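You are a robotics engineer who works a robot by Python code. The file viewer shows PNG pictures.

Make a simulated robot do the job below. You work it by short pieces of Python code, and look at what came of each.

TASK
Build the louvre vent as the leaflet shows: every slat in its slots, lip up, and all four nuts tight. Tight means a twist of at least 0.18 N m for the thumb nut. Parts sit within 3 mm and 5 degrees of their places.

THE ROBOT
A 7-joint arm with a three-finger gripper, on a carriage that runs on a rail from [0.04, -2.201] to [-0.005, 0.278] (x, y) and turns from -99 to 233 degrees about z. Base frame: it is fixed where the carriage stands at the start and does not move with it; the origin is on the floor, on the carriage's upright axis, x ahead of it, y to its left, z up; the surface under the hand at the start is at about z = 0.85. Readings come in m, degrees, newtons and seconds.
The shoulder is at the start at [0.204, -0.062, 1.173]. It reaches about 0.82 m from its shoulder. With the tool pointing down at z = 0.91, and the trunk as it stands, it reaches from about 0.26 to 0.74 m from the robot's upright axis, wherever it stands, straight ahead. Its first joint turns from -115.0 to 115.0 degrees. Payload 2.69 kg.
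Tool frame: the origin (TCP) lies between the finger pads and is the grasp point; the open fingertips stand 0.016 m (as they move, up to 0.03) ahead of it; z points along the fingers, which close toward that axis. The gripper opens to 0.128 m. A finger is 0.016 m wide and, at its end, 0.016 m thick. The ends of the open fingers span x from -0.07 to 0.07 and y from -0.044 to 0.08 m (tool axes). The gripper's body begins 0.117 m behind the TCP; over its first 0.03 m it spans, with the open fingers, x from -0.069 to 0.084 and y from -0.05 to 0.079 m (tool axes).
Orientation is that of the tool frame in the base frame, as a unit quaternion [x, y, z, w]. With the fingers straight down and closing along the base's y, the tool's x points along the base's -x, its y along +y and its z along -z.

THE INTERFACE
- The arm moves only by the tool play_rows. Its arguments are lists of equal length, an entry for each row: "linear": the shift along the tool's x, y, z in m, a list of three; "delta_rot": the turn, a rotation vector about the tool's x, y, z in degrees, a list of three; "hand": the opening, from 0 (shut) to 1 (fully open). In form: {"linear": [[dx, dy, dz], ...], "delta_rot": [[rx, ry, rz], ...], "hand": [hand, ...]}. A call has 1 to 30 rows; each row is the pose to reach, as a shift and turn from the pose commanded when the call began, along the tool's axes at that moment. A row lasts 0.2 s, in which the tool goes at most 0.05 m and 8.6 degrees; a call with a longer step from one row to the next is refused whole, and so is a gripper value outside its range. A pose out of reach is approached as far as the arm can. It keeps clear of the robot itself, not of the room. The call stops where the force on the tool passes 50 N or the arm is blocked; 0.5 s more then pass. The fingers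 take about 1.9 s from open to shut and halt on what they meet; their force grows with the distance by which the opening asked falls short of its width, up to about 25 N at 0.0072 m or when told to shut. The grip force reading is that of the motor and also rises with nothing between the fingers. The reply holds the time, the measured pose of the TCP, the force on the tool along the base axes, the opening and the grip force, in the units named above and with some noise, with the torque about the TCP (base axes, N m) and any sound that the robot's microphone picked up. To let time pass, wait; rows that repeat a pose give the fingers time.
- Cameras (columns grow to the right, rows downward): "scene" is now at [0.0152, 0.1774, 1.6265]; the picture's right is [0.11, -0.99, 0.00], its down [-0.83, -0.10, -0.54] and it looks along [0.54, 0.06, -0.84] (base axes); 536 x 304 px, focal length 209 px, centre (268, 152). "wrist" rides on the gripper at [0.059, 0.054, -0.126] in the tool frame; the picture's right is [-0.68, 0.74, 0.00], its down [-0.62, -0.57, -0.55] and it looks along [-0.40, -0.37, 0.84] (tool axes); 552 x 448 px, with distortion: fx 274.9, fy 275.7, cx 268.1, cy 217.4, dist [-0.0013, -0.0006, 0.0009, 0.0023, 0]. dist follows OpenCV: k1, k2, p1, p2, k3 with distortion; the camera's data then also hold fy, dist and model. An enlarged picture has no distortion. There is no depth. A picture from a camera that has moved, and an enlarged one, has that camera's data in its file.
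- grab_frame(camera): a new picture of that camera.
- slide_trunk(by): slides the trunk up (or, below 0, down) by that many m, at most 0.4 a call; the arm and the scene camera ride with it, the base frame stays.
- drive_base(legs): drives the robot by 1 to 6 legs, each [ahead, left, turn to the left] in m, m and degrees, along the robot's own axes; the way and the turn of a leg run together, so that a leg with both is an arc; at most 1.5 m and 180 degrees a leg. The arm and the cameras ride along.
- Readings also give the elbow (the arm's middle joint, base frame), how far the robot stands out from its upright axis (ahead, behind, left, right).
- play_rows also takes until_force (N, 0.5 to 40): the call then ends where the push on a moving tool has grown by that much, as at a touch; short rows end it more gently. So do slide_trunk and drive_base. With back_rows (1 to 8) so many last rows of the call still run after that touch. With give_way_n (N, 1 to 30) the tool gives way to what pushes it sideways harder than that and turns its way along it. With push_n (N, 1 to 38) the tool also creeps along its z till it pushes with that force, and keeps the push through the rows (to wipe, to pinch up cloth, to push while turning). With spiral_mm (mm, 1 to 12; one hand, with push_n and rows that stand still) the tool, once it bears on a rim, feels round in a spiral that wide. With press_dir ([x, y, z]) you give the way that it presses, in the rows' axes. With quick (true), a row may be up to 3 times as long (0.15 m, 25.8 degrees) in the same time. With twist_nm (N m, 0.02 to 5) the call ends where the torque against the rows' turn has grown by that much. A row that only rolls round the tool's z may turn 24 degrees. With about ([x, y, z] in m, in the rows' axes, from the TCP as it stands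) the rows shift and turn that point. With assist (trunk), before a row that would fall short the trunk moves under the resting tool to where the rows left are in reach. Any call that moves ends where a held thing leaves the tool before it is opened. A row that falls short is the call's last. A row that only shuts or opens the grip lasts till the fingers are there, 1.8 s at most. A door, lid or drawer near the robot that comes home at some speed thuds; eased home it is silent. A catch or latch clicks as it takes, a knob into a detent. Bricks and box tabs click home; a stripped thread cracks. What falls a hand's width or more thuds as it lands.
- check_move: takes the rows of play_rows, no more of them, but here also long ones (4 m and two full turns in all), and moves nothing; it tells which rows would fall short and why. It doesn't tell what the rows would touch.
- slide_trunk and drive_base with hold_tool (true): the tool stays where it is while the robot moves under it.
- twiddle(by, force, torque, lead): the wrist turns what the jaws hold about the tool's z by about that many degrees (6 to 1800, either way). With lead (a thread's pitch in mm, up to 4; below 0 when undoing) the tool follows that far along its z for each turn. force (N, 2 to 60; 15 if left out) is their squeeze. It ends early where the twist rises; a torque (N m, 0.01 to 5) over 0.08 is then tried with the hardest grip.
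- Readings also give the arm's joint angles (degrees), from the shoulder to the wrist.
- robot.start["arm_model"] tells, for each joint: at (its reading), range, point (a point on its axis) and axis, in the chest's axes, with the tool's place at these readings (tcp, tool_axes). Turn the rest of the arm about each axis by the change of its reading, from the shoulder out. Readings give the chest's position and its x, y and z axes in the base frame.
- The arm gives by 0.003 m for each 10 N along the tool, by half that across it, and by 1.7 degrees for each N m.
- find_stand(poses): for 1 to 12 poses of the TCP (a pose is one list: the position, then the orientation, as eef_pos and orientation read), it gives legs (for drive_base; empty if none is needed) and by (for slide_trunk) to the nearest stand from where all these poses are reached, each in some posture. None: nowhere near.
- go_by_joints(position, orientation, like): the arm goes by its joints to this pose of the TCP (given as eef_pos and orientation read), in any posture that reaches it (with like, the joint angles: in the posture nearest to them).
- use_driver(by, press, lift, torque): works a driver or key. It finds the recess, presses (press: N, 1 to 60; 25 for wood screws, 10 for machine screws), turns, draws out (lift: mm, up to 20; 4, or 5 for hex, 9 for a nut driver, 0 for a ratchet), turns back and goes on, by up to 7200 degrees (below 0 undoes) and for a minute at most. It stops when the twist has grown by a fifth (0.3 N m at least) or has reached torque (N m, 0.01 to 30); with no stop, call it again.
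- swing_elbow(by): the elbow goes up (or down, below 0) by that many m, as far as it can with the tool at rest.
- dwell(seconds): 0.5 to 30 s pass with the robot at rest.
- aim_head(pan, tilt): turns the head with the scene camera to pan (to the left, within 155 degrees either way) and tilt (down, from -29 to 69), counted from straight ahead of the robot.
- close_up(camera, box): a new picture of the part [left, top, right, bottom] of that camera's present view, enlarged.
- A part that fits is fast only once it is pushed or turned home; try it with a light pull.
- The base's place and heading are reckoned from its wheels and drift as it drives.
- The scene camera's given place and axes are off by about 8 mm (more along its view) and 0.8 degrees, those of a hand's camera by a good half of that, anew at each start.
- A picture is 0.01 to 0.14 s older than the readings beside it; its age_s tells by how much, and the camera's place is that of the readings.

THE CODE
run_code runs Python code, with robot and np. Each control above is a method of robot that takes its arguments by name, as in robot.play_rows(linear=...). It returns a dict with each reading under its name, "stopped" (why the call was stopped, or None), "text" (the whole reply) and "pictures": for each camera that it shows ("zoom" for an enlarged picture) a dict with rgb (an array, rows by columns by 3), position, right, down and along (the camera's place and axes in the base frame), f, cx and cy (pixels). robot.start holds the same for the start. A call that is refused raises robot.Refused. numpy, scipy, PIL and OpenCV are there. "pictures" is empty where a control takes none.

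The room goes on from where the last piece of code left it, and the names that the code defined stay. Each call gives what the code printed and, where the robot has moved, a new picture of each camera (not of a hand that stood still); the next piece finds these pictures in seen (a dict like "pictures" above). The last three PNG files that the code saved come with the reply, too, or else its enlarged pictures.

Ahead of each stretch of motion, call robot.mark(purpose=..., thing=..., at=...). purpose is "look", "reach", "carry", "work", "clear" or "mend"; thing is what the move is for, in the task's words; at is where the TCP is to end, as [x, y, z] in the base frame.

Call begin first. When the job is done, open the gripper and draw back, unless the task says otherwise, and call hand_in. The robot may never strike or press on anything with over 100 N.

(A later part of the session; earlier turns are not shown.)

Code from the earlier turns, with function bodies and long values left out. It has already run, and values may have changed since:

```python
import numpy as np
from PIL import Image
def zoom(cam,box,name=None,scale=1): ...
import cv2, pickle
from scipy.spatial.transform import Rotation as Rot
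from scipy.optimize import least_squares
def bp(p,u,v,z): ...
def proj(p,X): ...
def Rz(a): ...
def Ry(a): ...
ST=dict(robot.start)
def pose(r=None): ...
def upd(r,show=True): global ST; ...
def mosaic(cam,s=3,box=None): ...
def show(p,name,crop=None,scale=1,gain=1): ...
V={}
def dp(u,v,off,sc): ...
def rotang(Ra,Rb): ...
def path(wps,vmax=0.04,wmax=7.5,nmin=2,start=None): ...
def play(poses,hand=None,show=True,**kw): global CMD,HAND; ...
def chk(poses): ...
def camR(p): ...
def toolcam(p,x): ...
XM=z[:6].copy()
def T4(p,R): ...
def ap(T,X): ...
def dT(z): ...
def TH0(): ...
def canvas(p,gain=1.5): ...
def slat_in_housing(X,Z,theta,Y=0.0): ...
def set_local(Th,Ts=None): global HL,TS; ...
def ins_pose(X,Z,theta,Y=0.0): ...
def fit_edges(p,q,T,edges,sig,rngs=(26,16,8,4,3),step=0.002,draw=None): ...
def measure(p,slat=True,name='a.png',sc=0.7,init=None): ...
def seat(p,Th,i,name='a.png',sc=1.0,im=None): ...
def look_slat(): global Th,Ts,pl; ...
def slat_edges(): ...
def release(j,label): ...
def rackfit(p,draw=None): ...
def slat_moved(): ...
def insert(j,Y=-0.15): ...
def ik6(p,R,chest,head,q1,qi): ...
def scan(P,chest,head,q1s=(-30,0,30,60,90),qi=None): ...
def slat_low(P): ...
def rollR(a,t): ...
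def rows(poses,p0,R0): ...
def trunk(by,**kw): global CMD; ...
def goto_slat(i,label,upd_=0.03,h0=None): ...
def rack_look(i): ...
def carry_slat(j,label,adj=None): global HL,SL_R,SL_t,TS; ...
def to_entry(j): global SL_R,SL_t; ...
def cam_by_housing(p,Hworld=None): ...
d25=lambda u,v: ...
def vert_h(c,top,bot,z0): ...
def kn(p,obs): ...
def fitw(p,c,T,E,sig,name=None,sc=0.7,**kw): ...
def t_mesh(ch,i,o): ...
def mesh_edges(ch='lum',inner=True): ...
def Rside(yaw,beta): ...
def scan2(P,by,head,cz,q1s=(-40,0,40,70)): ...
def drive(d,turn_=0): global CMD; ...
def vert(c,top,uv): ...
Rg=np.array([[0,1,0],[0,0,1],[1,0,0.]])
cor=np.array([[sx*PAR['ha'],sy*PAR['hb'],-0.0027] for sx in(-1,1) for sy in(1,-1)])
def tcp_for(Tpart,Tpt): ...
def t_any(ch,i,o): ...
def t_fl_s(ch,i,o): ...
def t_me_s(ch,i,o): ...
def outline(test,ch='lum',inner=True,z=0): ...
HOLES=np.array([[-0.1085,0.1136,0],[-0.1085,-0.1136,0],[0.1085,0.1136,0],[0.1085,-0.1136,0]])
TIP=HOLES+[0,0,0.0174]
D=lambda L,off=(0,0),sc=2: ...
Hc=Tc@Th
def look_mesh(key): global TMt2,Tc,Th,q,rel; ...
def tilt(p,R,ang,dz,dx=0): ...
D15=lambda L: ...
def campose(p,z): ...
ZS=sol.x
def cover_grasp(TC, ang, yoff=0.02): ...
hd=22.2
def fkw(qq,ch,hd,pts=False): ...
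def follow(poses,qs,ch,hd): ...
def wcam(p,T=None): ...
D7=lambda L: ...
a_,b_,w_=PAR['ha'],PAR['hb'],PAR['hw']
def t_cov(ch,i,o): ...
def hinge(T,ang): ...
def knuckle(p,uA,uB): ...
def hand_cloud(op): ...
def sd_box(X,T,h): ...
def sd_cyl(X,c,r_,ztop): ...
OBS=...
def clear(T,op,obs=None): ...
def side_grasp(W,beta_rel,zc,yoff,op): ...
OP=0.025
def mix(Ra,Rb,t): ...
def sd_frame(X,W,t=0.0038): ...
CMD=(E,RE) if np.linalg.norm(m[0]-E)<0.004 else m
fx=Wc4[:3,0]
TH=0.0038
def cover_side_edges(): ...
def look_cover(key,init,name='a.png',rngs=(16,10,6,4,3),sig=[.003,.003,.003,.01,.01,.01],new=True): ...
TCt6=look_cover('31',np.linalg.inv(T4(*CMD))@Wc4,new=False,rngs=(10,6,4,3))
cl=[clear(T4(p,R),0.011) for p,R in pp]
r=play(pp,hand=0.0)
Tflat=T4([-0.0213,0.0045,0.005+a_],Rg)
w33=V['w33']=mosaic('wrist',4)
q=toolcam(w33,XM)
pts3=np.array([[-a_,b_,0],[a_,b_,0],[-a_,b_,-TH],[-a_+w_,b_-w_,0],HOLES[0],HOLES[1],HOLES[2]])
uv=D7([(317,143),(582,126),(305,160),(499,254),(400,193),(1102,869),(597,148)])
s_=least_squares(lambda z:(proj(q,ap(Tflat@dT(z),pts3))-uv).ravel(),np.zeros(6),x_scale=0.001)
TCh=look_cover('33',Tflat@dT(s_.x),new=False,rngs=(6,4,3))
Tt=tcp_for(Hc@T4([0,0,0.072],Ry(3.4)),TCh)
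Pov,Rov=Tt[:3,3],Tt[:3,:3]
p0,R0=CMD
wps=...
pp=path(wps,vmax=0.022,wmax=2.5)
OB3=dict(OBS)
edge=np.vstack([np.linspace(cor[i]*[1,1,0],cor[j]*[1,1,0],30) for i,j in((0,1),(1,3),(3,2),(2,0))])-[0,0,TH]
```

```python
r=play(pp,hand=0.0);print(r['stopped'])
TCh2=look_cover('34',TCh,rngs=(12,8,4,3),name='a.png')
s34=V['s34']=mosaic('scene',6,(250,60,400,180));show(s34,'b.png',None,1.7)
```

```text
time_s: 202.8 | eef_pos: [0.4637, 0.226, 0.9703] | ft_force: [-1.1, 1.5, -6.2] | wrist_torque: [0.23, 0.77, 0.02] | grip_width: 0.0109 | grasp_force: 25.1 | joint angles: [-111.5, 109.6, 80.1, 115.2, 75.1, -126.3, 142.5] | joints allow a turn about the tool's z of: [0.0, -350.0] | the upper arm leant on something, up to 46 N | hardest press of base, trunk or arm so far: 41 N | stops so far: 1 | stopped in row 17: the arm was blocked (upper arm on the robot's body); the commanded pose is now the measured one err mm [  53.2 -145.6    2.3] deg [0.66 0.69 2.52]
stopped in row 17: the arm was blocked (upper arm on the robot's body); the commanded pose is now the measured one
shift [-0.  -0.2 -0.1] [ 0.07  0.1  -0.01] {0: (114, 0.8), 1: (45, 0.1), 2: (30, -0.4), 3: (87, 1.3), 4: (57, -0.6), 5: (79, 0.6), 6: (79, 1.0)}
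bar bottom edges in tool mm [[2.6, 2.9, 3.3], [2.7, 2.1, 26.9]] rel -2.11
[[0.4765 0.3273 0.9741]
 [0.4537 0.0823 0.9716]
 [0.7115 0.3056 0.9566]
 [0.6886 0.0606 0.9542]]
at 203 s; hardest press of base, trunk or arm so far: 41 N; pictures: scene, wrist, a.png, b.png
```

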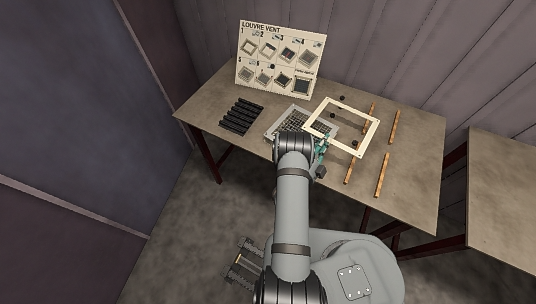

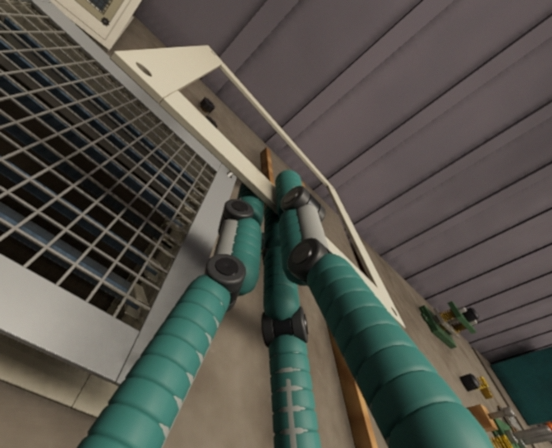

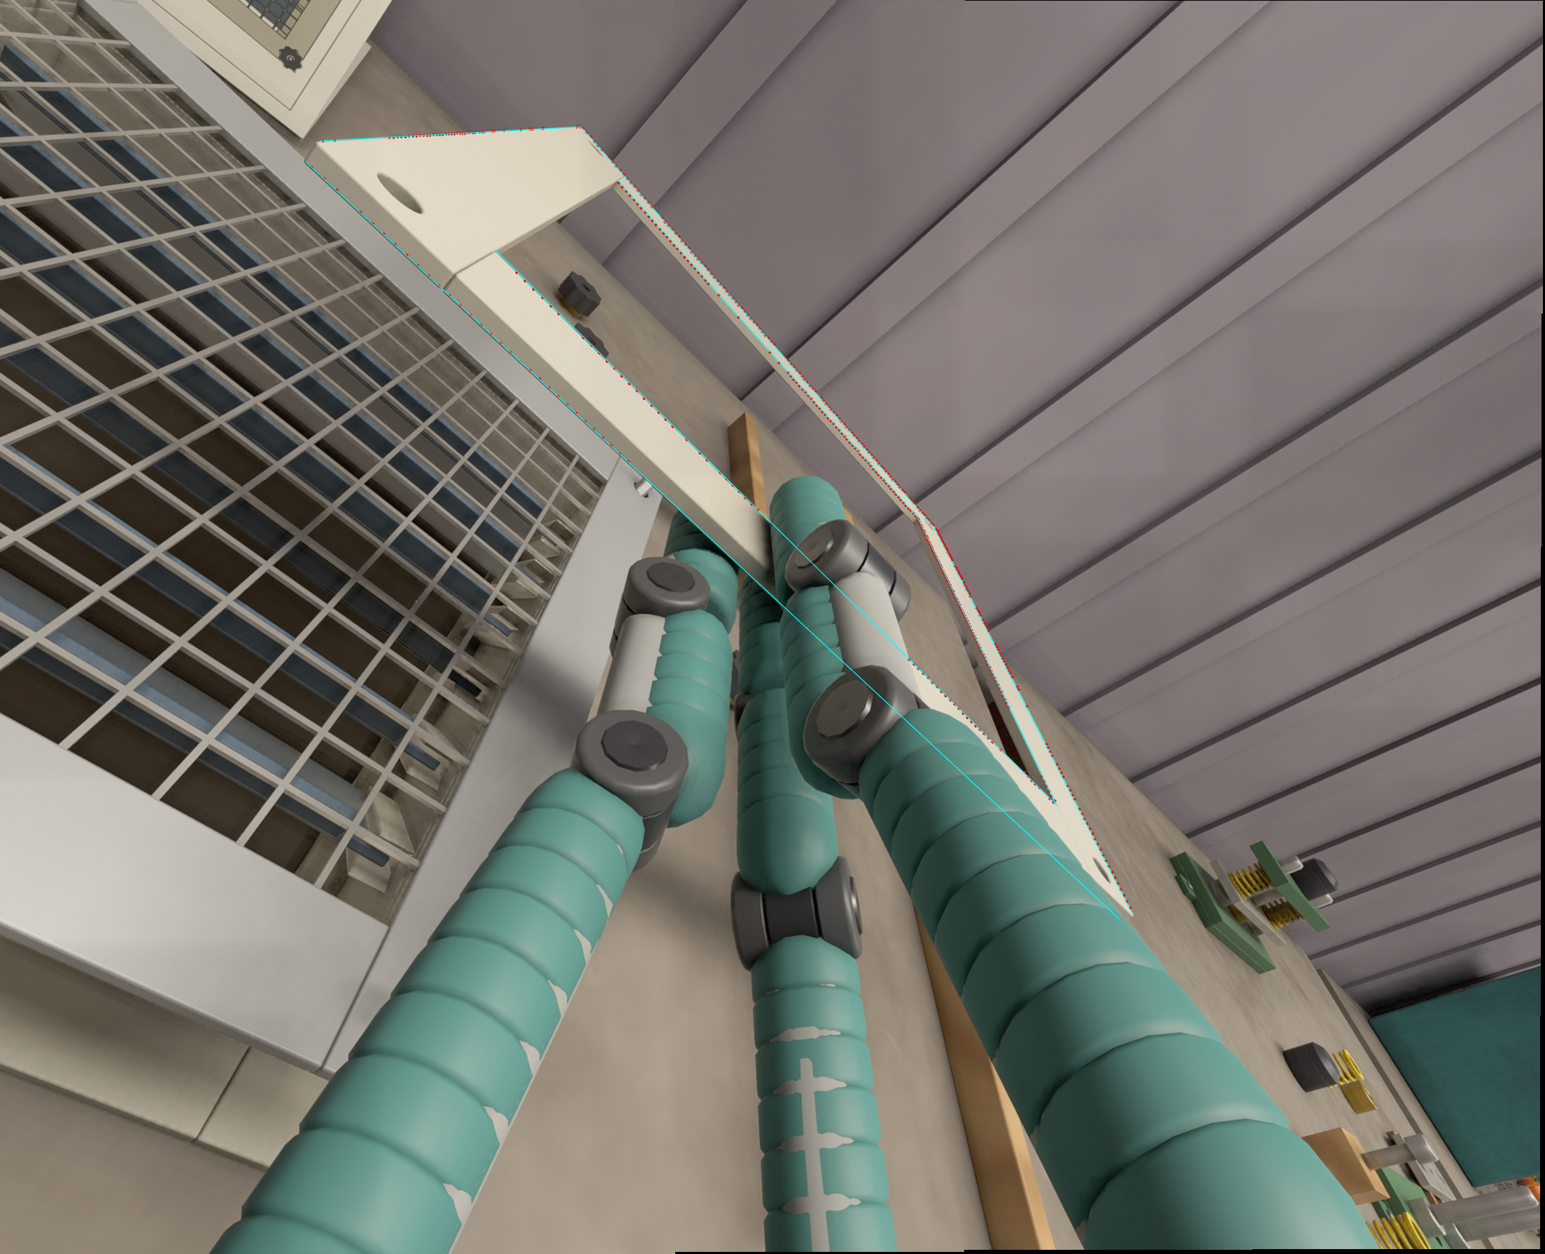

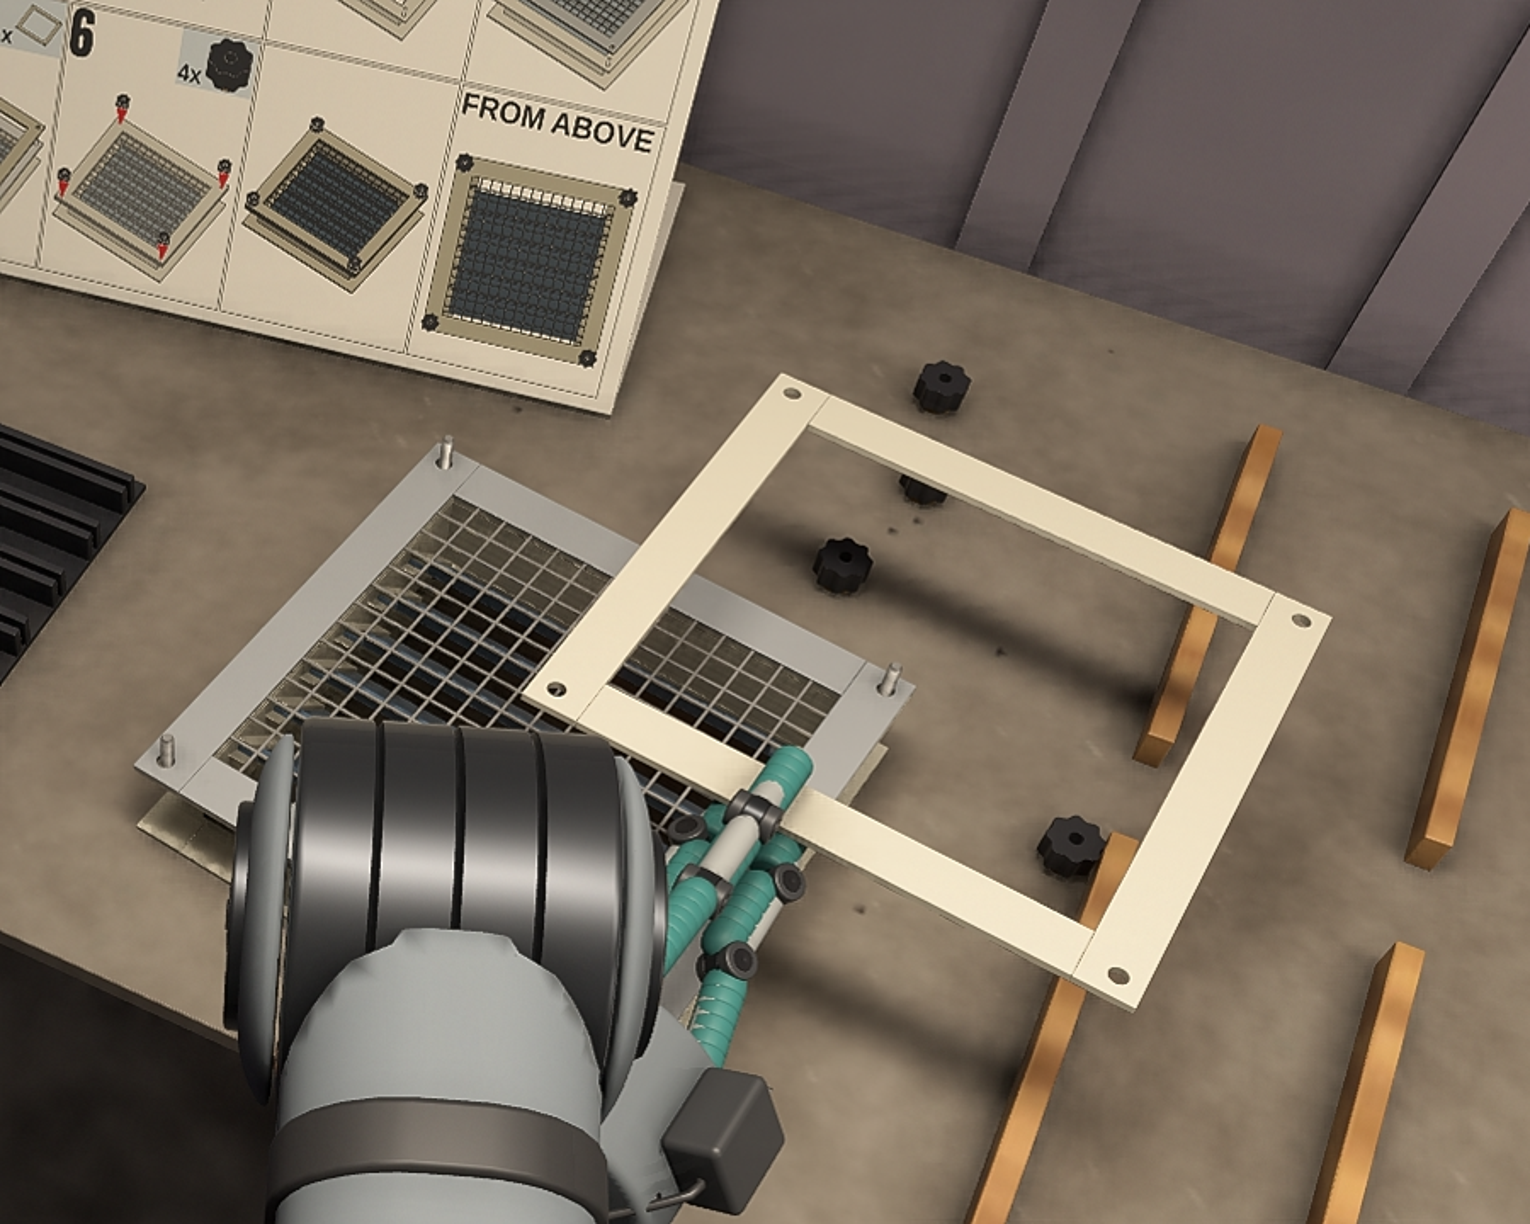

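```python
print(r['text'])
robot.mark(purpose='mend',thing='cover frame',at=CMD[0].round(4).tolist())
r=trunk(-0.11,hold_tool=True);print(r['text'])
m=pose();print(m[0]-CMD[0],rotang(m[1],CMD[1]))
```

```text
time_s: 202.8
eef_pos: [0.4637, 0.226, 0.9703]
orientation: [0.534, 0.483, 0.467, 0.513]
ft_force: [-1.1, 1.5, -6.2]
wrist_torque: [0.23, 0.77, 0.02]
grip_width: 0.0109
grasp_force: 25.1
joint angles: [-111.5, 109.6, 80.1, 115.2, 75.1, -126.3, 142.5]
elbow: [0.2094, 0.2634, 1.215]
joints allow a turn about the tool's z of: [0.0, -350.0]
the upper arm leant on something, up to 46 N
trunk travel left (down, up): [-0.818, 0.172]
robot x, y, heading: [0.0024, 0.0097, 22.2]
stands out: [0.546, 0.989, 0.49, 2.302]
chest position: [0.0004, 0.01, 1.2004]
chest axes: [[0.9257, 0.3783, -0.0005], [-0.3783, 0.9257, -0.0004], [0.0003, 0.0006, 1.0]]
head pan, tilt: [6.5, 57.0]
hardest press of base, trunk or arm so far: 41 N
stops so far: 1
stopped in row 17: the arm was blocked (upper arm on the robot's body); the commanded pose is now the measured one
time_s: 203.7 | eef_pos: [0.4638, 0.2267, 0.9694] | ft_force: [0.8, -0.6, -6.5] | wrist_torque: [0.25, 0.7, -0.02] | grip_width: 0.0109 | grasp_force: 24.6 | joint angles: [-111.6, 109.4, 80.3, 115.1, 75.5, -126.2, 142.2] | the upper arm leant on something, up to 48 N | hardest press of base, trunk or arm so far: 46 N | stops so far: 2 | stopped: the arm was blocked (trunk on the other arm, left, 1.20 m up); the commanded pose is now the measured one dz 0.0 err [ 0.1  0.7 -0.9]
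time_s: 203.7
eef_pos: [0.4638, 0.2267, 0.9694]
orientation: [0.534, 0.484, 0.464, 0.515]
ft_force: [0.8, -0.6, -6.5]
wrist_torque: [0.25, 0.7, -0.02]
grip_width: 0.0109
grasp_force: 24.6
joint angles: [-111.6, 109.4, 80.3, 115.1, 75.5, -126.2, 142.2]
elbow: [0.2098, 0.2652, 1.2172]
the upper arm leant on something, up to 48 N
trunk travel left (down, up): [-0.818, 0.172]
robot x, y, heading: [0.0024, 0.0097, 22.2]
stands out: [0.545, 0.989, 0.49, 2.302]
chest position: [0.0007, 0.0096, 1.2001]
chest axes: [[0.9257, 0.3783, -0.0006], [-0.3783, 0.9257, 0.0], [0.0006, 0.0002, 1.0]]
head pan, tilt: [6.5, 57.0]
hardest press of base, trunk or arm so far: 46 N
stops so far: 2
stopped: the arm was blocked (trunk on the other arm, left, 1.20 m up); the commanded pose is now the measured one
[ 0.0001  0.0007 -0.0009] 0.4285990104193215
at 204 s; hardest press of base, trunk or arm so far: 46 N; pictures: scene, wrist
```

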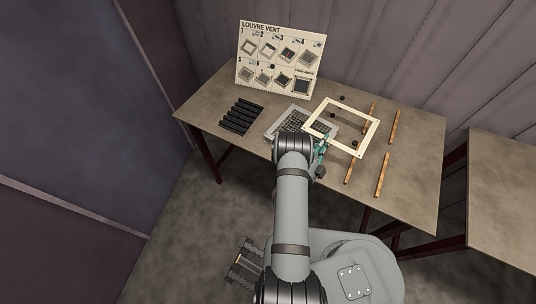

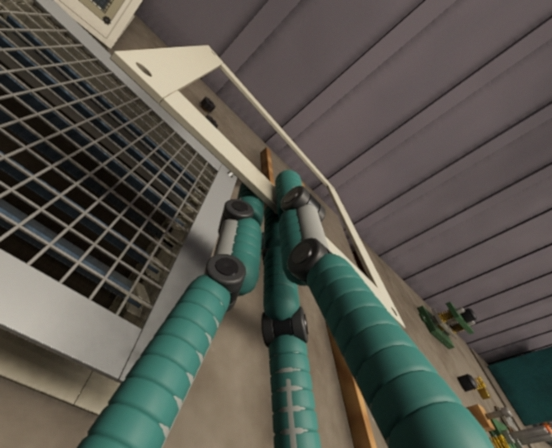

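```python
qn=np.array(ST['joint angles']);ch=np.array(ST['chest position']);print(fkw(qn,ch,hd)[:3,3],CMD[0])
def ik_j1(p,R,j1,seed):
    def f(x):
        T=fkw(np.r_[j1,x],ch,hd);return np.r_[(T[:3,3]-p)*1000,Rot.from_matrix(T[:3,:3]@R.T).as_rotvec()*200]
    s=least_squares(f,seed[1:]);return np.r_[j1,s.x],np.linalg.norm(s.fun)
for P_ in (Pov+[0,0,0.005],np.array([0.435,0.31,0.975])):
  for j1 in (-100,-92,-85):
    qe,e=ik_j1(P_,Rov,j1,np.array([j1,70,75,110,100,-126,142.]))
    Ts=[fkw(qn+(qe-qn)*t,ch,hd) for t in np.linspace(0,1,21)]
    low=[ap(T@TCh2,edge)[:,2].min() for T in Ts];lf=min(OB3['leaflet'](ap(T@TCh2,edge)).min() for T in Ts)
    print(P_.round(3),qe.round(0),round(e,2),'low',round(min(low),3),'leaflet',round(lf,3),'max tilt',max(np.degrees(np.arccos((T@TCh2)[2,2])) for T in Ts).round(1),'hand',min(min(v[0] for v in clear(T,0.011,OB3).values()) for T in Ts[::4]))
print(chk([(CMD[0]+[0,0.02,0],CMD[1])]));print(chk([CMD]))
zz=zoom('scene',(200,190,400,303));show(zz,'a.png',None,2)
```

```text
[0.4635 0.2247 0.9693] [0.4637 0.226  0.9703]
[0.41  0.372 0.973] [-100.   65.   80.  107.  101. -112.  133.] 0.0 low 0.954 leaflet 0.063 max tilt 4.3 hand 38.1
[0.41  0.372 0.973] [ -92.   55.   80.  112.  105. -114.  138.] 0.0 low 0.954 leaflet 0.063 max tilt 4.3 hand 36.9
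[0.41  0.372 0.973] [ -85.   46.   80.  115.  108. -115.  143.] 0.0 low 0.952 leaflet 0.064 max tilt 4.5 hand 36.0
[0.435 0.31  0.975] [-100.   77.   80.  115.   95. -121.  143.] 0.0 low 0.954 leaflet 0.07 max tilt 4.3 hand 37.0
[0.435 0.31  0.975] [ -92.   68.   81.  120.  100. -125.  150.] 0.0 low 0.952 leaflet 0.07 max tilt 4.6 hand 35.4
[0.435 0.31  0.975] [ -85.   59.   81.  123.  104. -128.  156.] 0.0 low 0.946 leaflet 0.071 max tilt 5.0 hand 33.7
every row is in reach
every row is in reach
at 204 s; hardest press of base, trunk or arm so far: 46 N; pictures: scene, wrist, a.png
```

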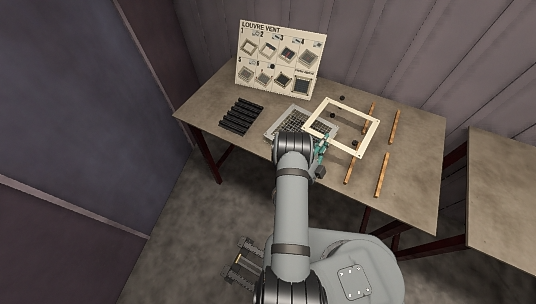

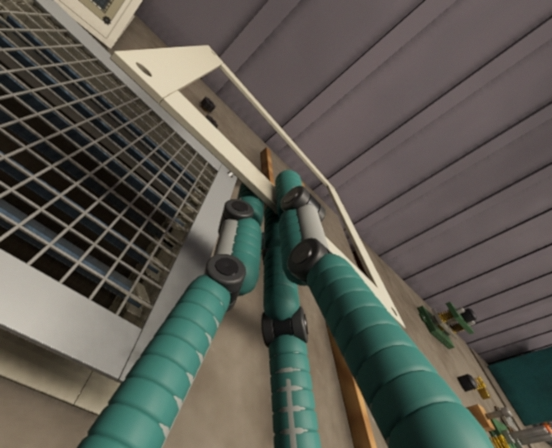

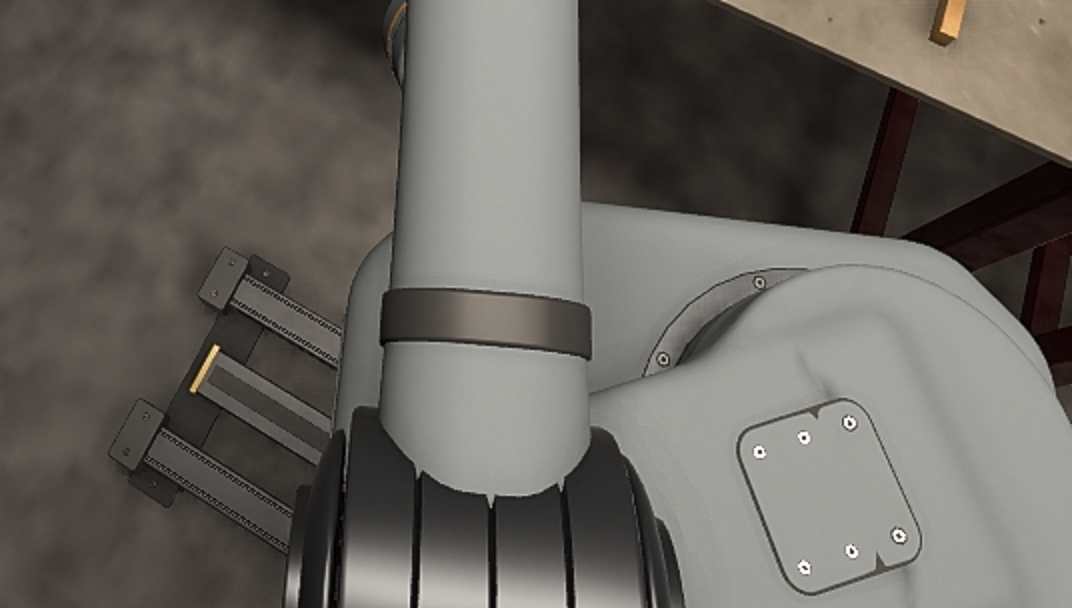

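```python
Pov2=Pov+[0,0,0.005];qe,e=ik_j1(Pov2,Rov,-98,np.array([-98,65,80,107,101,-112,133.]))
robot.mark(purpose='carry',thing='cover frame',at=[0.411,0.372,0.916])
r=upd(robot.go_by_joints(position=Pov2.tolist(),orientation=Rot.from_matrix(Rov).as_quat().tolist(),like=qe.tolist()),False)
print(r['text']);m=pose();print(m[0]-Pov2,rotang(m[1],Rov));CMD=(Pov2,Rov) if np.linalg.norm(m[0]-Pov2)<0.005 else m
TCh3=look_cover('35',TCh2,rngs=(12,8,4,3),name='a.png')
s35=V['s35']=mosaic('scene',6,(250,70,400,180));show(s35,'b.png',None,1.7)
```

```text
time_s: 205.7
eef_pos: [0.4099, 0.3704, 0.9715]
orientation: [0.537, 0.474, 0.458, 0.527]
ft_force: [0.3, -0.3, -6.4]
wrist_torque: [0.22, 0.76, -0.01]
grip_width: 0.0109
grasp_force: 24.8
joint angles: [-99.6, 65.4, 83.3, 105.5, 101.1, -113.0, 134.5]
elbow: [0.1341, 0.4081, 1.2173]
the upper arm leant on something, up to 42 N
trunk travel left (down, up): [-0.818, 0.172]
robot x, y, heading: [0.0024, 0.0097, 22.2]
stands out: [0.551, 0.989, 0.49, 2.302]
chest position: [0.0009, 0.0103, 1.216]
chest axes: [[0.9257, 0.3783, -0.0006], [-0.3783, 0.9257, 0.0001], [0.0006, 0.0002, 1.0]]
head pan, tilt: [6.5, 57.0]
hardest press of base, trunk or arm so far: 46 N
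stops so far: 2
[-0.0006 -0.0012 -0.0015] 0.5369616359836559
shift [-0.1  0.3 -0. ] [-0.13 -0.03  0.08] {0: (84, 0.7), 1: (63, 0.1), 3: (100, 1.1), 4: (52, 0.1), 5: (43, 0.8), 6: (99, 1.1)}
bar bottom edges in tool mm [[2.7, 2.8, 3.2], [2.8, 1.9, 26.8]] rel -2.08
[[0.4275 0.4724 0.9755]
 [0.3943 0.2286 0.9761]
 [0.6615 0.4404 0.9613]
 [0.6283 0.1967 0.9618]]
at 206 s; hardest press of base, trunk or arm so far: 46 N; pictures: scene, wrist, a.png, b.png
```

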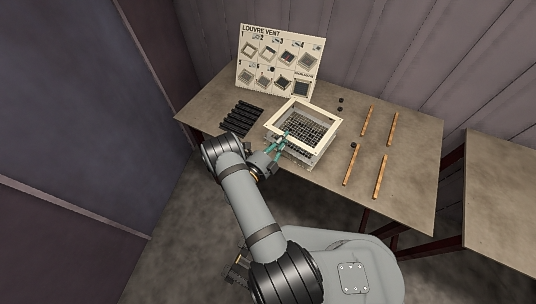

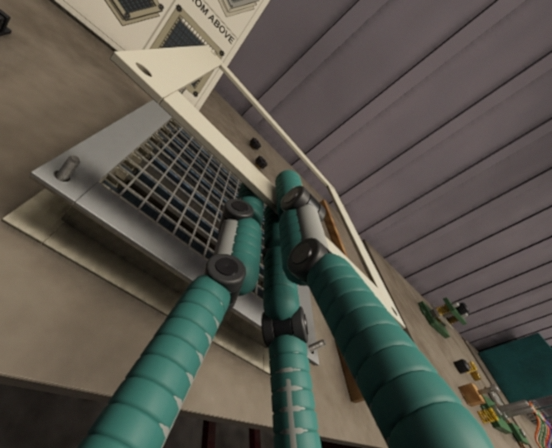

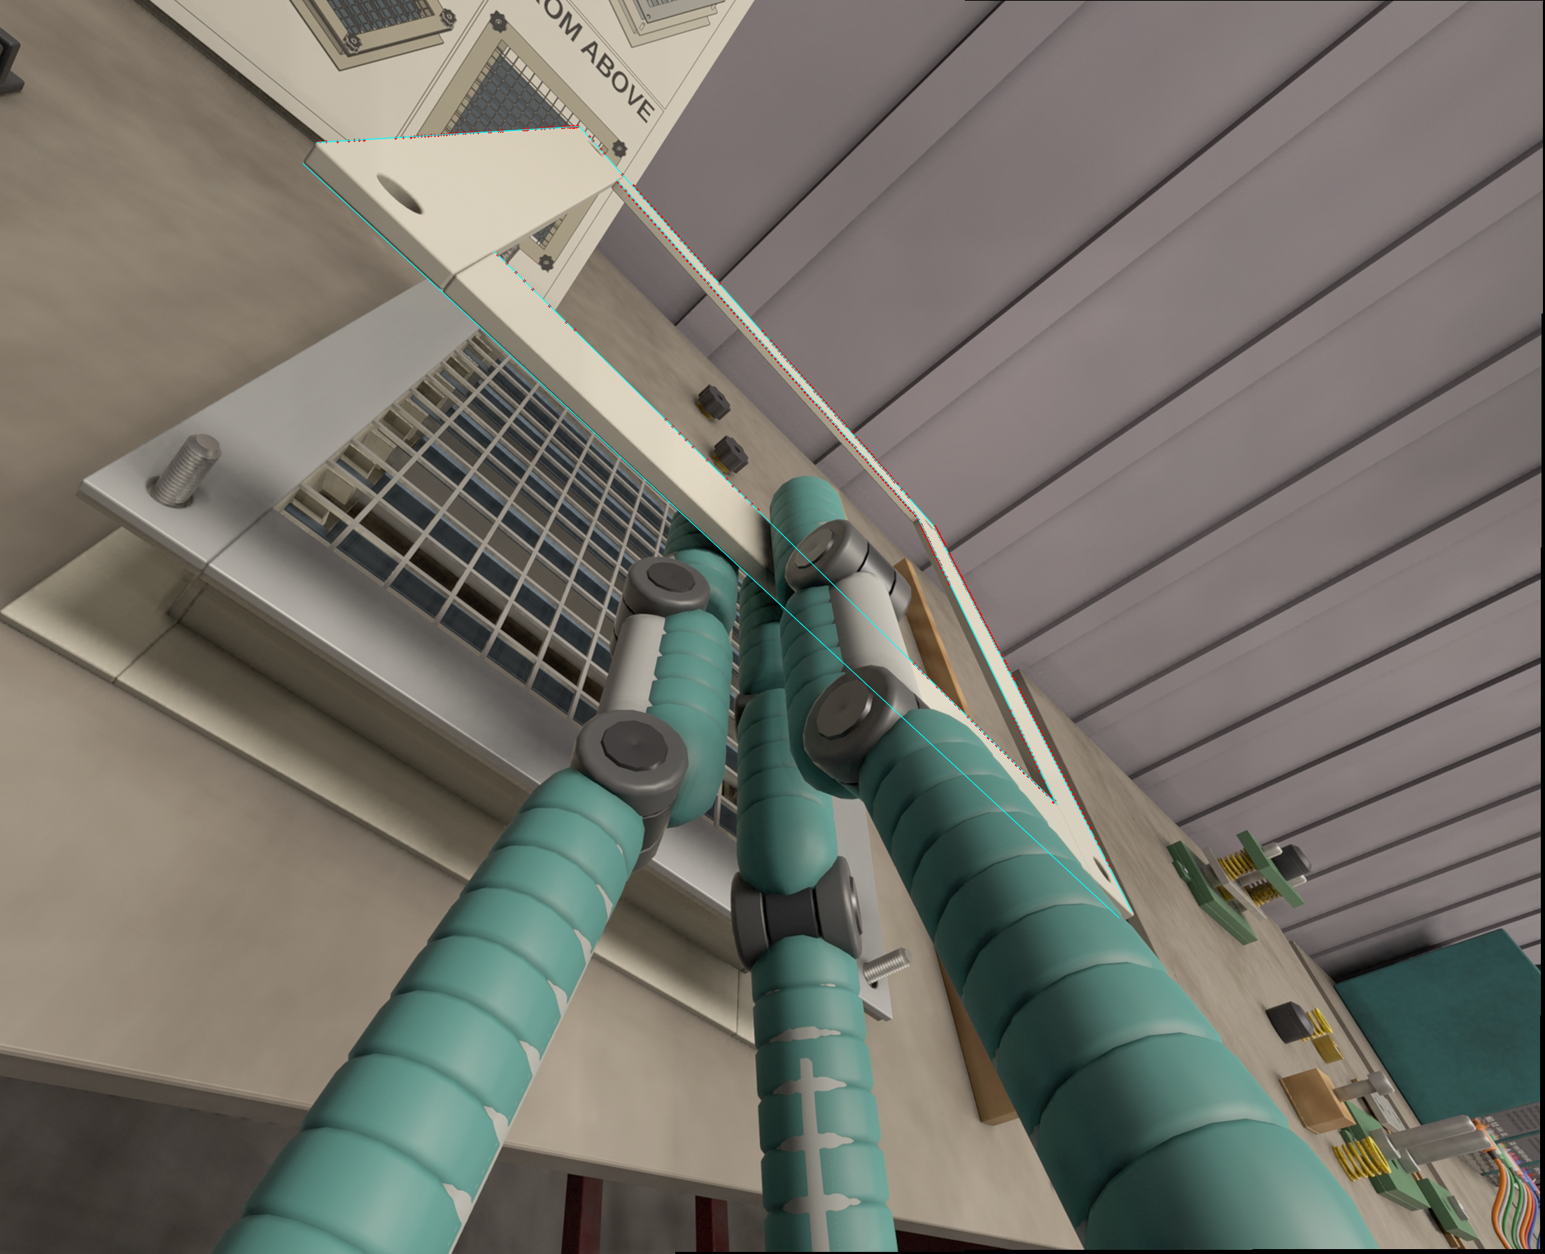

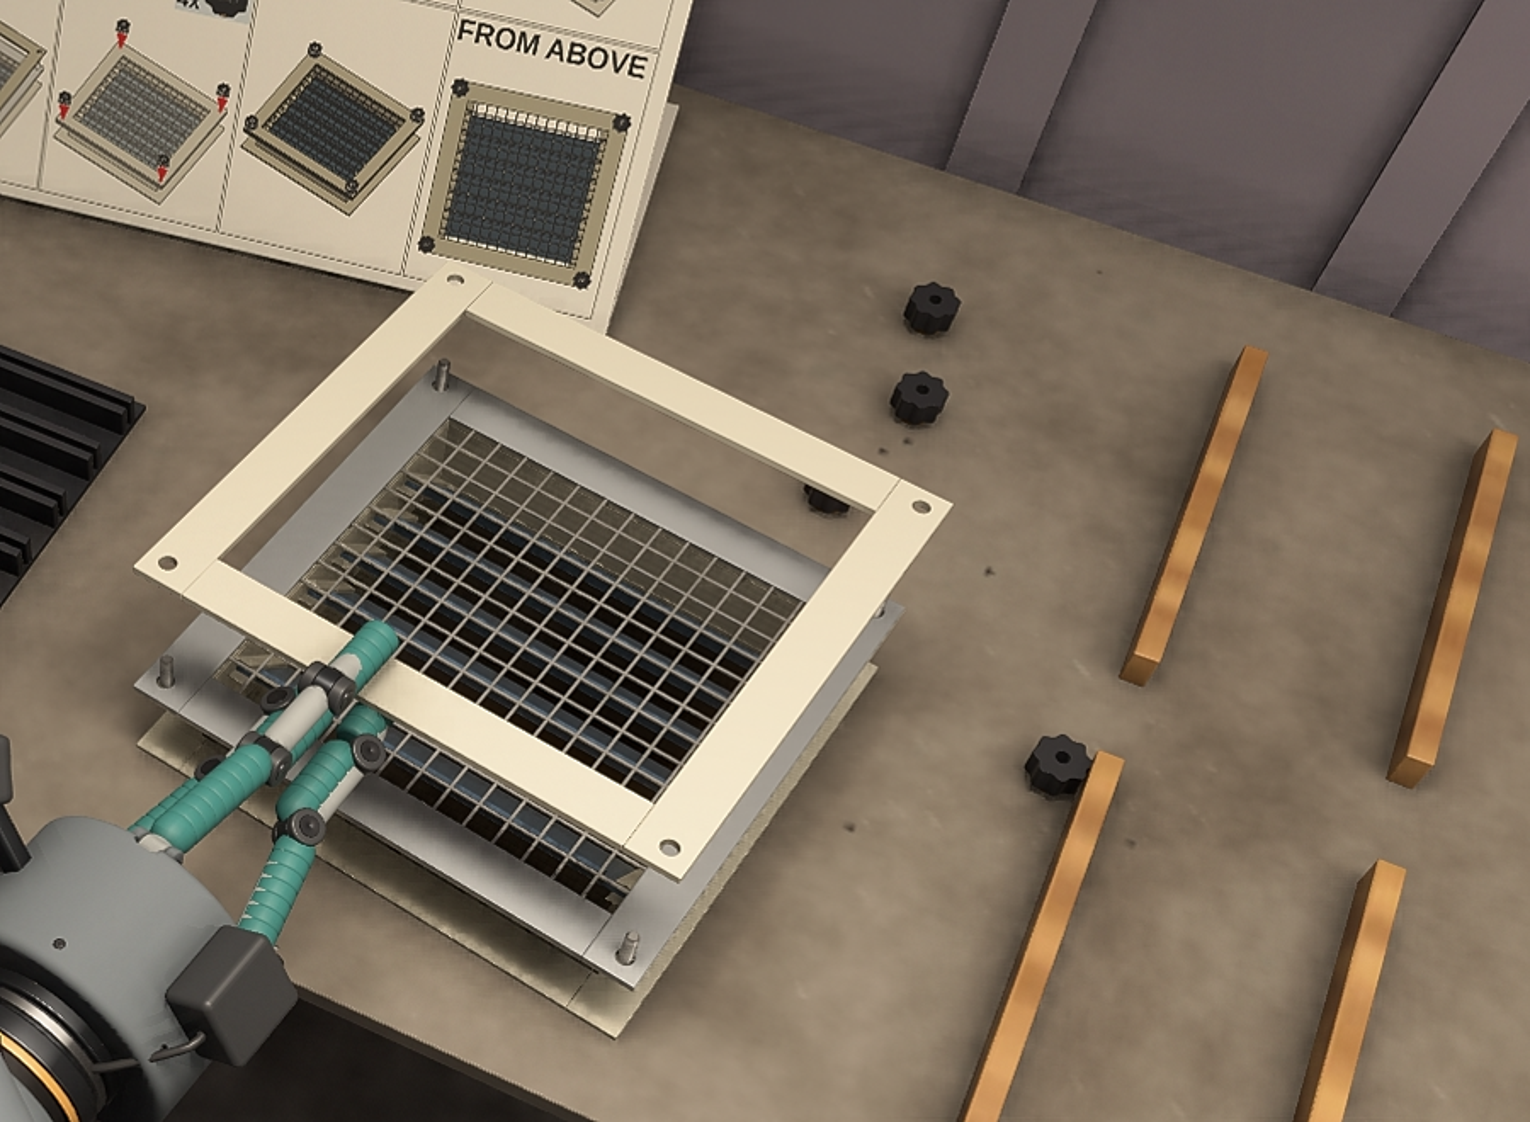

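```python
w35=V['w35']
a1=w35['rgb'][590:760,90:360];a2=w35['rgb'][1310:1480,1130:1400]
Image.fromarray(np.vstack([a1,a2])).resize((270*4,340*4),Image.BICUBIC).save('a.png')
def crops(p,centres,half,sc,name,cols=4):
    tiles=[];offs=[]
    for u,v in centres:
        x0=int(round(u))-half;y0=int(round(v))-half;offs.append((x0,y0))
        t=np.array(Image.fromarray(p['rgb']).crop((x0,y0,x0+2*half,y0+2*half)).resize((2*half*sc,2*half*sc),Image.BICUBIC)).copy()
        c0=((u-x0+.5)*sc-.5,(v-y0+.5)*sc-.5);cv2.drawMarker(t,(int(round(c0[0])),int(round(c0[1]))),(255,0,0),cv2.MARKER_CROSS,14,1);t[0]=255;t[:,0]=255;tiles.append(t)
    while len(tiles)%cols: tiles.append(np.zeros_like(tiles[0]))
    Image.fromarray(np.vstack([np.hstack(tiles[i:i+cols]) for i in range(0,len(tiles),cols)])).save(name);return offs
D17=lambda L:D(L,(0,0),1.7)
Ust=D17([(166,660),(631,937),(443,362)]);Uh=D17([(167,562.5),(670,847.5),(455,279),(921,507)])
crops(s35,np.r_[Ust,Uh],14,10,'b.png')
```

```text
at 206 s; hardest press of base, trunk or arm so far: 46 N; pictures: a.png, b.png
```

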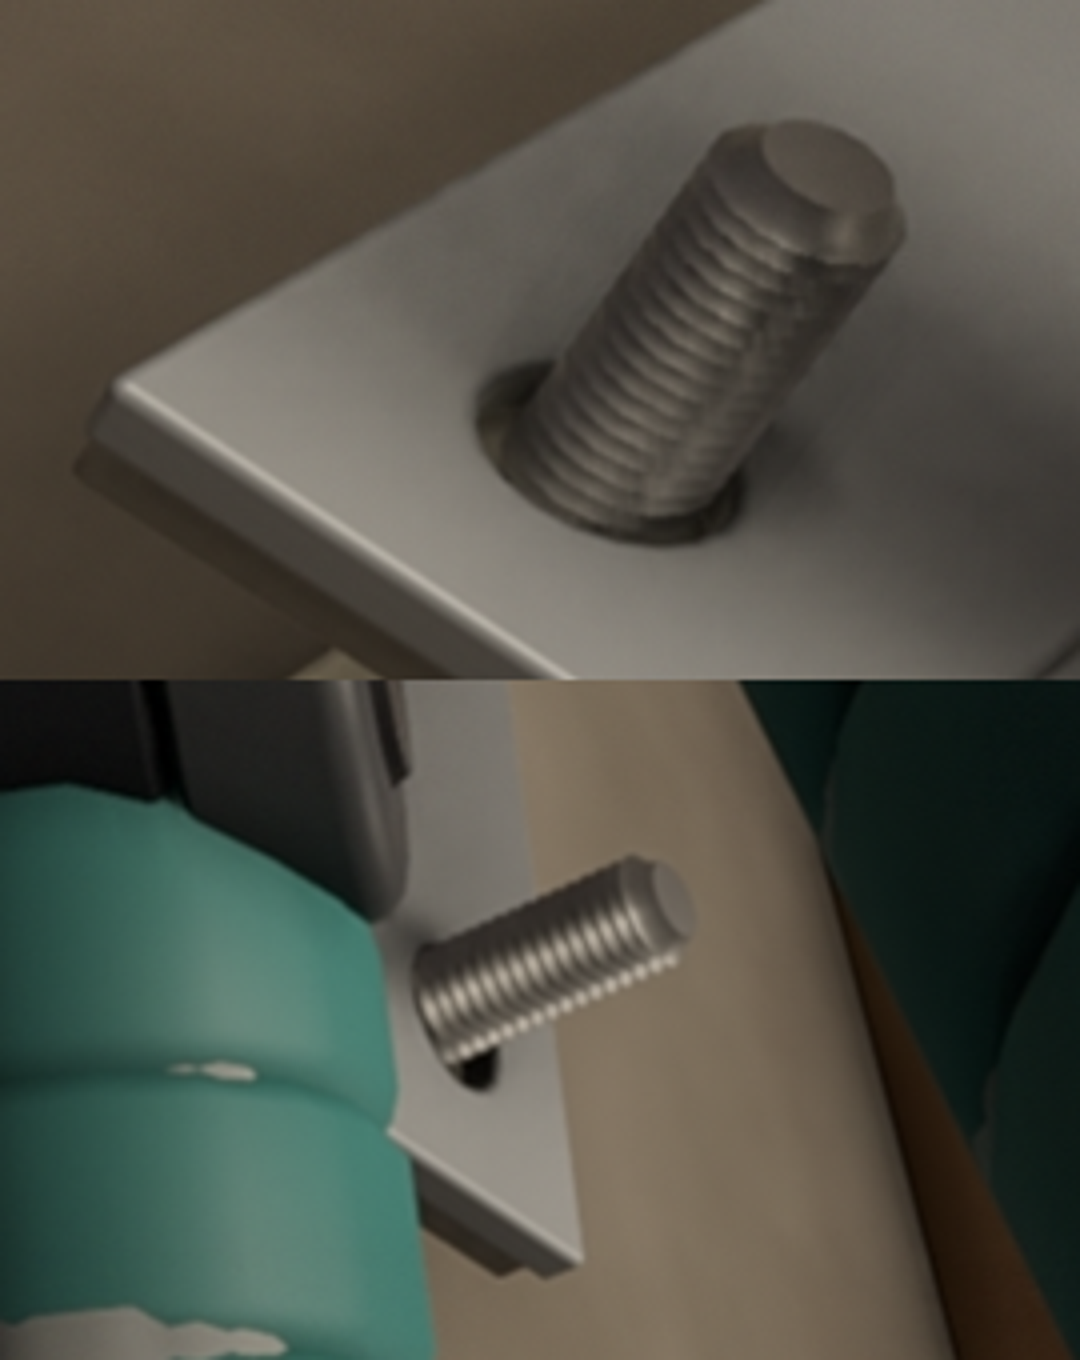

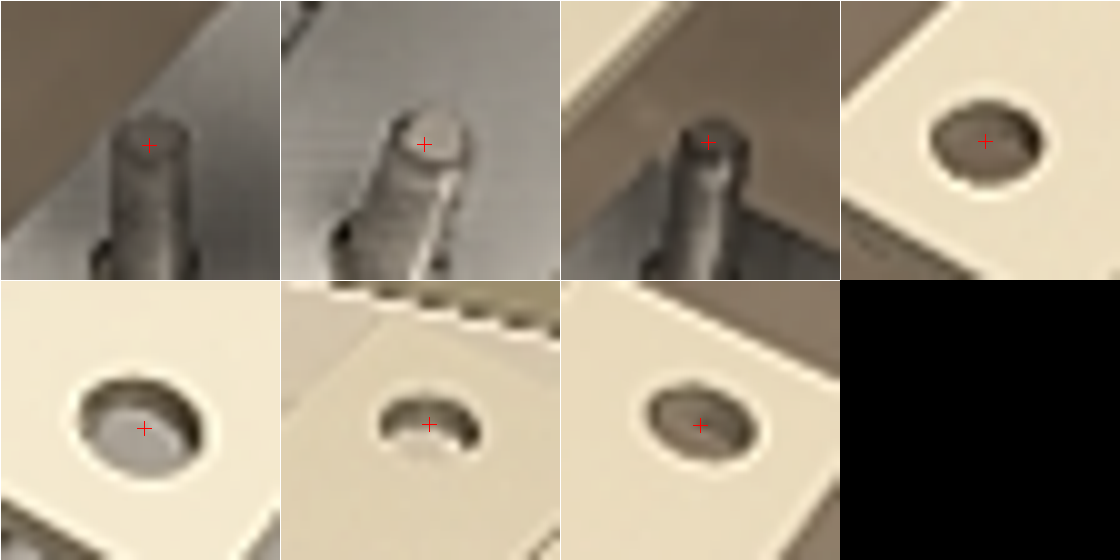

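```python
def joint_fit(w,Uw_st,iw,s,Us_st,is_,Us_h,Tcov,Hinit):
    qq=toolcam(w,XM);Tc=T4(*CMD);Th0=np.linalg.inv(Tc)@Hinit
    def parts(x):
        Th=Th0@dT(x[:6]);Tv=Tcov@dT(x[6:12]);c_=campose(s,x[12:18]);return Th,Tv,c_
    def f(x):
        Th,Tv,c_=parts(x)
        return np.r_[(proj(qq,ap(Th,TIP[iw]))-Uw_st).ravel()/1.5,(proj(c_,ap(Tc@Th,TIP[is_]))-Us_st).ravel()/0.4,(proj(c_,ap(Tc@Tv,HOLES))-Us_h).ravel()/0.4,
          x[:3]/0.003,x[3:6]/[0.005,0.005,0.01],x[6:9]/[0.0007,0.0004,0.0004],x[9:12]/0.002,(x[12:15]-ZS[:3])/0.006,(x[15:18]-ZS[3:])/0.006]
    sol=least_squares(f,np.r_[np.zeros(12),ZS],x_scale=0.001);Th,Tv,c_=parts(sol.x)
    n=2*len(iw)+2*len(is_)+8;print('res',sol.fun[:n].round(1),'\nhousing',(sol.x[:3]*1000).round(1),np.degrees(sol.x[3:6]).round(2),'cover',(sol.x[6:9]*1000).round(1),np.degrees(sol.x[9:12]).round(2))
    rel=np.linalg.inv(Th)@Tv;print('hole bottoms - stud tips\n',((ap(rel,HOLES-[0,0,TH])-TIP)*1000).round(1));return Th,Tv,c_
Uw=np.array([dp(828,167,(90,590),4),dp(672,221,(1130,1310),4)])
Us=Ust+np.array([[.3,-.7],[1,-1],[.7,-.4]]);Uh2=Uh+np.array([[.2,.2],[-.3,-.1],[.1,.8],[.2,-.2]])
Th,Tv,cs35=joint_fit(w35,Uw,[0,1],s35,Us,[0,1,2],Uh2,TCh3,Hc)
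print((proj(toolcam(w35,XM),ap(Tv,HOLES[:3]))-D7([(400,193),(1102,869),(597,148)])).round(1))
NUT=[bp(cs35,*u,0.868) for u in D17([(1061,757),(922,390),(934,299)])];print(np.round(NUT,4))
```

```text
res [-0.4  0.1  0.3 -0.8 -0.1 -0.4  0.3  0.8  0.2  0.1  0.2  0.3 -0.2 -0.4  0.1 -0.5 -0.5  0.1] 
housing [-0.4  0.7  1.4] [ 0.17 -0.   -0.29] cover [-0.3 -0.3 -0.1] [-0.01  0.01 -0.01]
hole bottoms - stud tips
 [[-0.7 -1.4 60.3]
 [ 0.7 -1.4 61.3]
 [-1.1 -0.1 47.2]
 [ 0.3 -0.1 48.1]]
[[-1.3  0.8]
 [-1.1 -1.7]
 [-4.1 -0.2]]
[[0.6066 0.1099 0.868 ]
 [0.7908 0.2322 0.868 ]
 [0.8552 0.2467 0.868 ]]
at 206 s; hardest press of base, trunk or arm so far: 46 N; pictures: none, as the robot has not moved
```

```python
Hc2=T4(*CMD)@Th
r=trunk(-0.040);print(r['stopped'])
TCh4=look_cover('36',Tv,rngs=(8,4,3),name=None);w36=V['w36']
s36=V['s36']=mosaic('scene',6,(250,70,400,180));show(s36,'c.png',None,1.7)
Tc=T4(*CMD);Th0=np.linalg.inv(Tc)@Hc2;qq=toolcam(w36,XM)
Uw=proj(qq,ap(Th0,TIP[:2]));crops(w36,Uw,60,4,'a.png',2)
c_=campose(s36,np.r_[cs35['position']-s35['position'],Rot.from_matrix(camR(cs35)@camR(s35).T).as_rotvec()])
Ust=proj(c_,ap(Hc2,TIP));Uh=proj(c_,ap(Tc@TCh4,HOLES));crops(s36,np.r_[Ust,Uh],14,10,'b.png')
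```

```text
time_s: 206.9 | eef_pos: [0.4101, 0.3708, 0.9336] | ft_force: [-0.1, -0.4, -6.2] | wrist_torque: [0.25, 0.73, -0.01] | grip_width: 0.0109 | grasp_force: 24.5 | joint angles: [-99.5, 65.0, 84.0, 104.2, 101.7, -112.6, 133.8] | hardest press of base, trunk or arm so far: 46 N | stops so far: 2 dz -0.02399999999999991 err [ -0.4  -0.8 -15.4]
None
shift [0.2 0.2 0.1] [ 0.05  0.01 -0.02] {0: (73, 1.0), 1: (74, 0.1), 3: (106, 1.0), 4: (59, -0.0), 5: (60, 1.0), 6: (98, 1.0)}
bar bottom edges in tool mm [[2.6, 2.8, 3.1], [2.7, 2.0, 26.7]] rel -2.09
[[0.4275 0.4723 0.9516]
 [0.3941 0.2286 0.952 ]
 [0.6615 0.4403 0.9373]
 [0.6281 0.1965 0.9377]]
at 207 s; hardest press of base, trunk or arm so far: 46 N; pictures: scene, wrist, c.png, a.png, b.png
```

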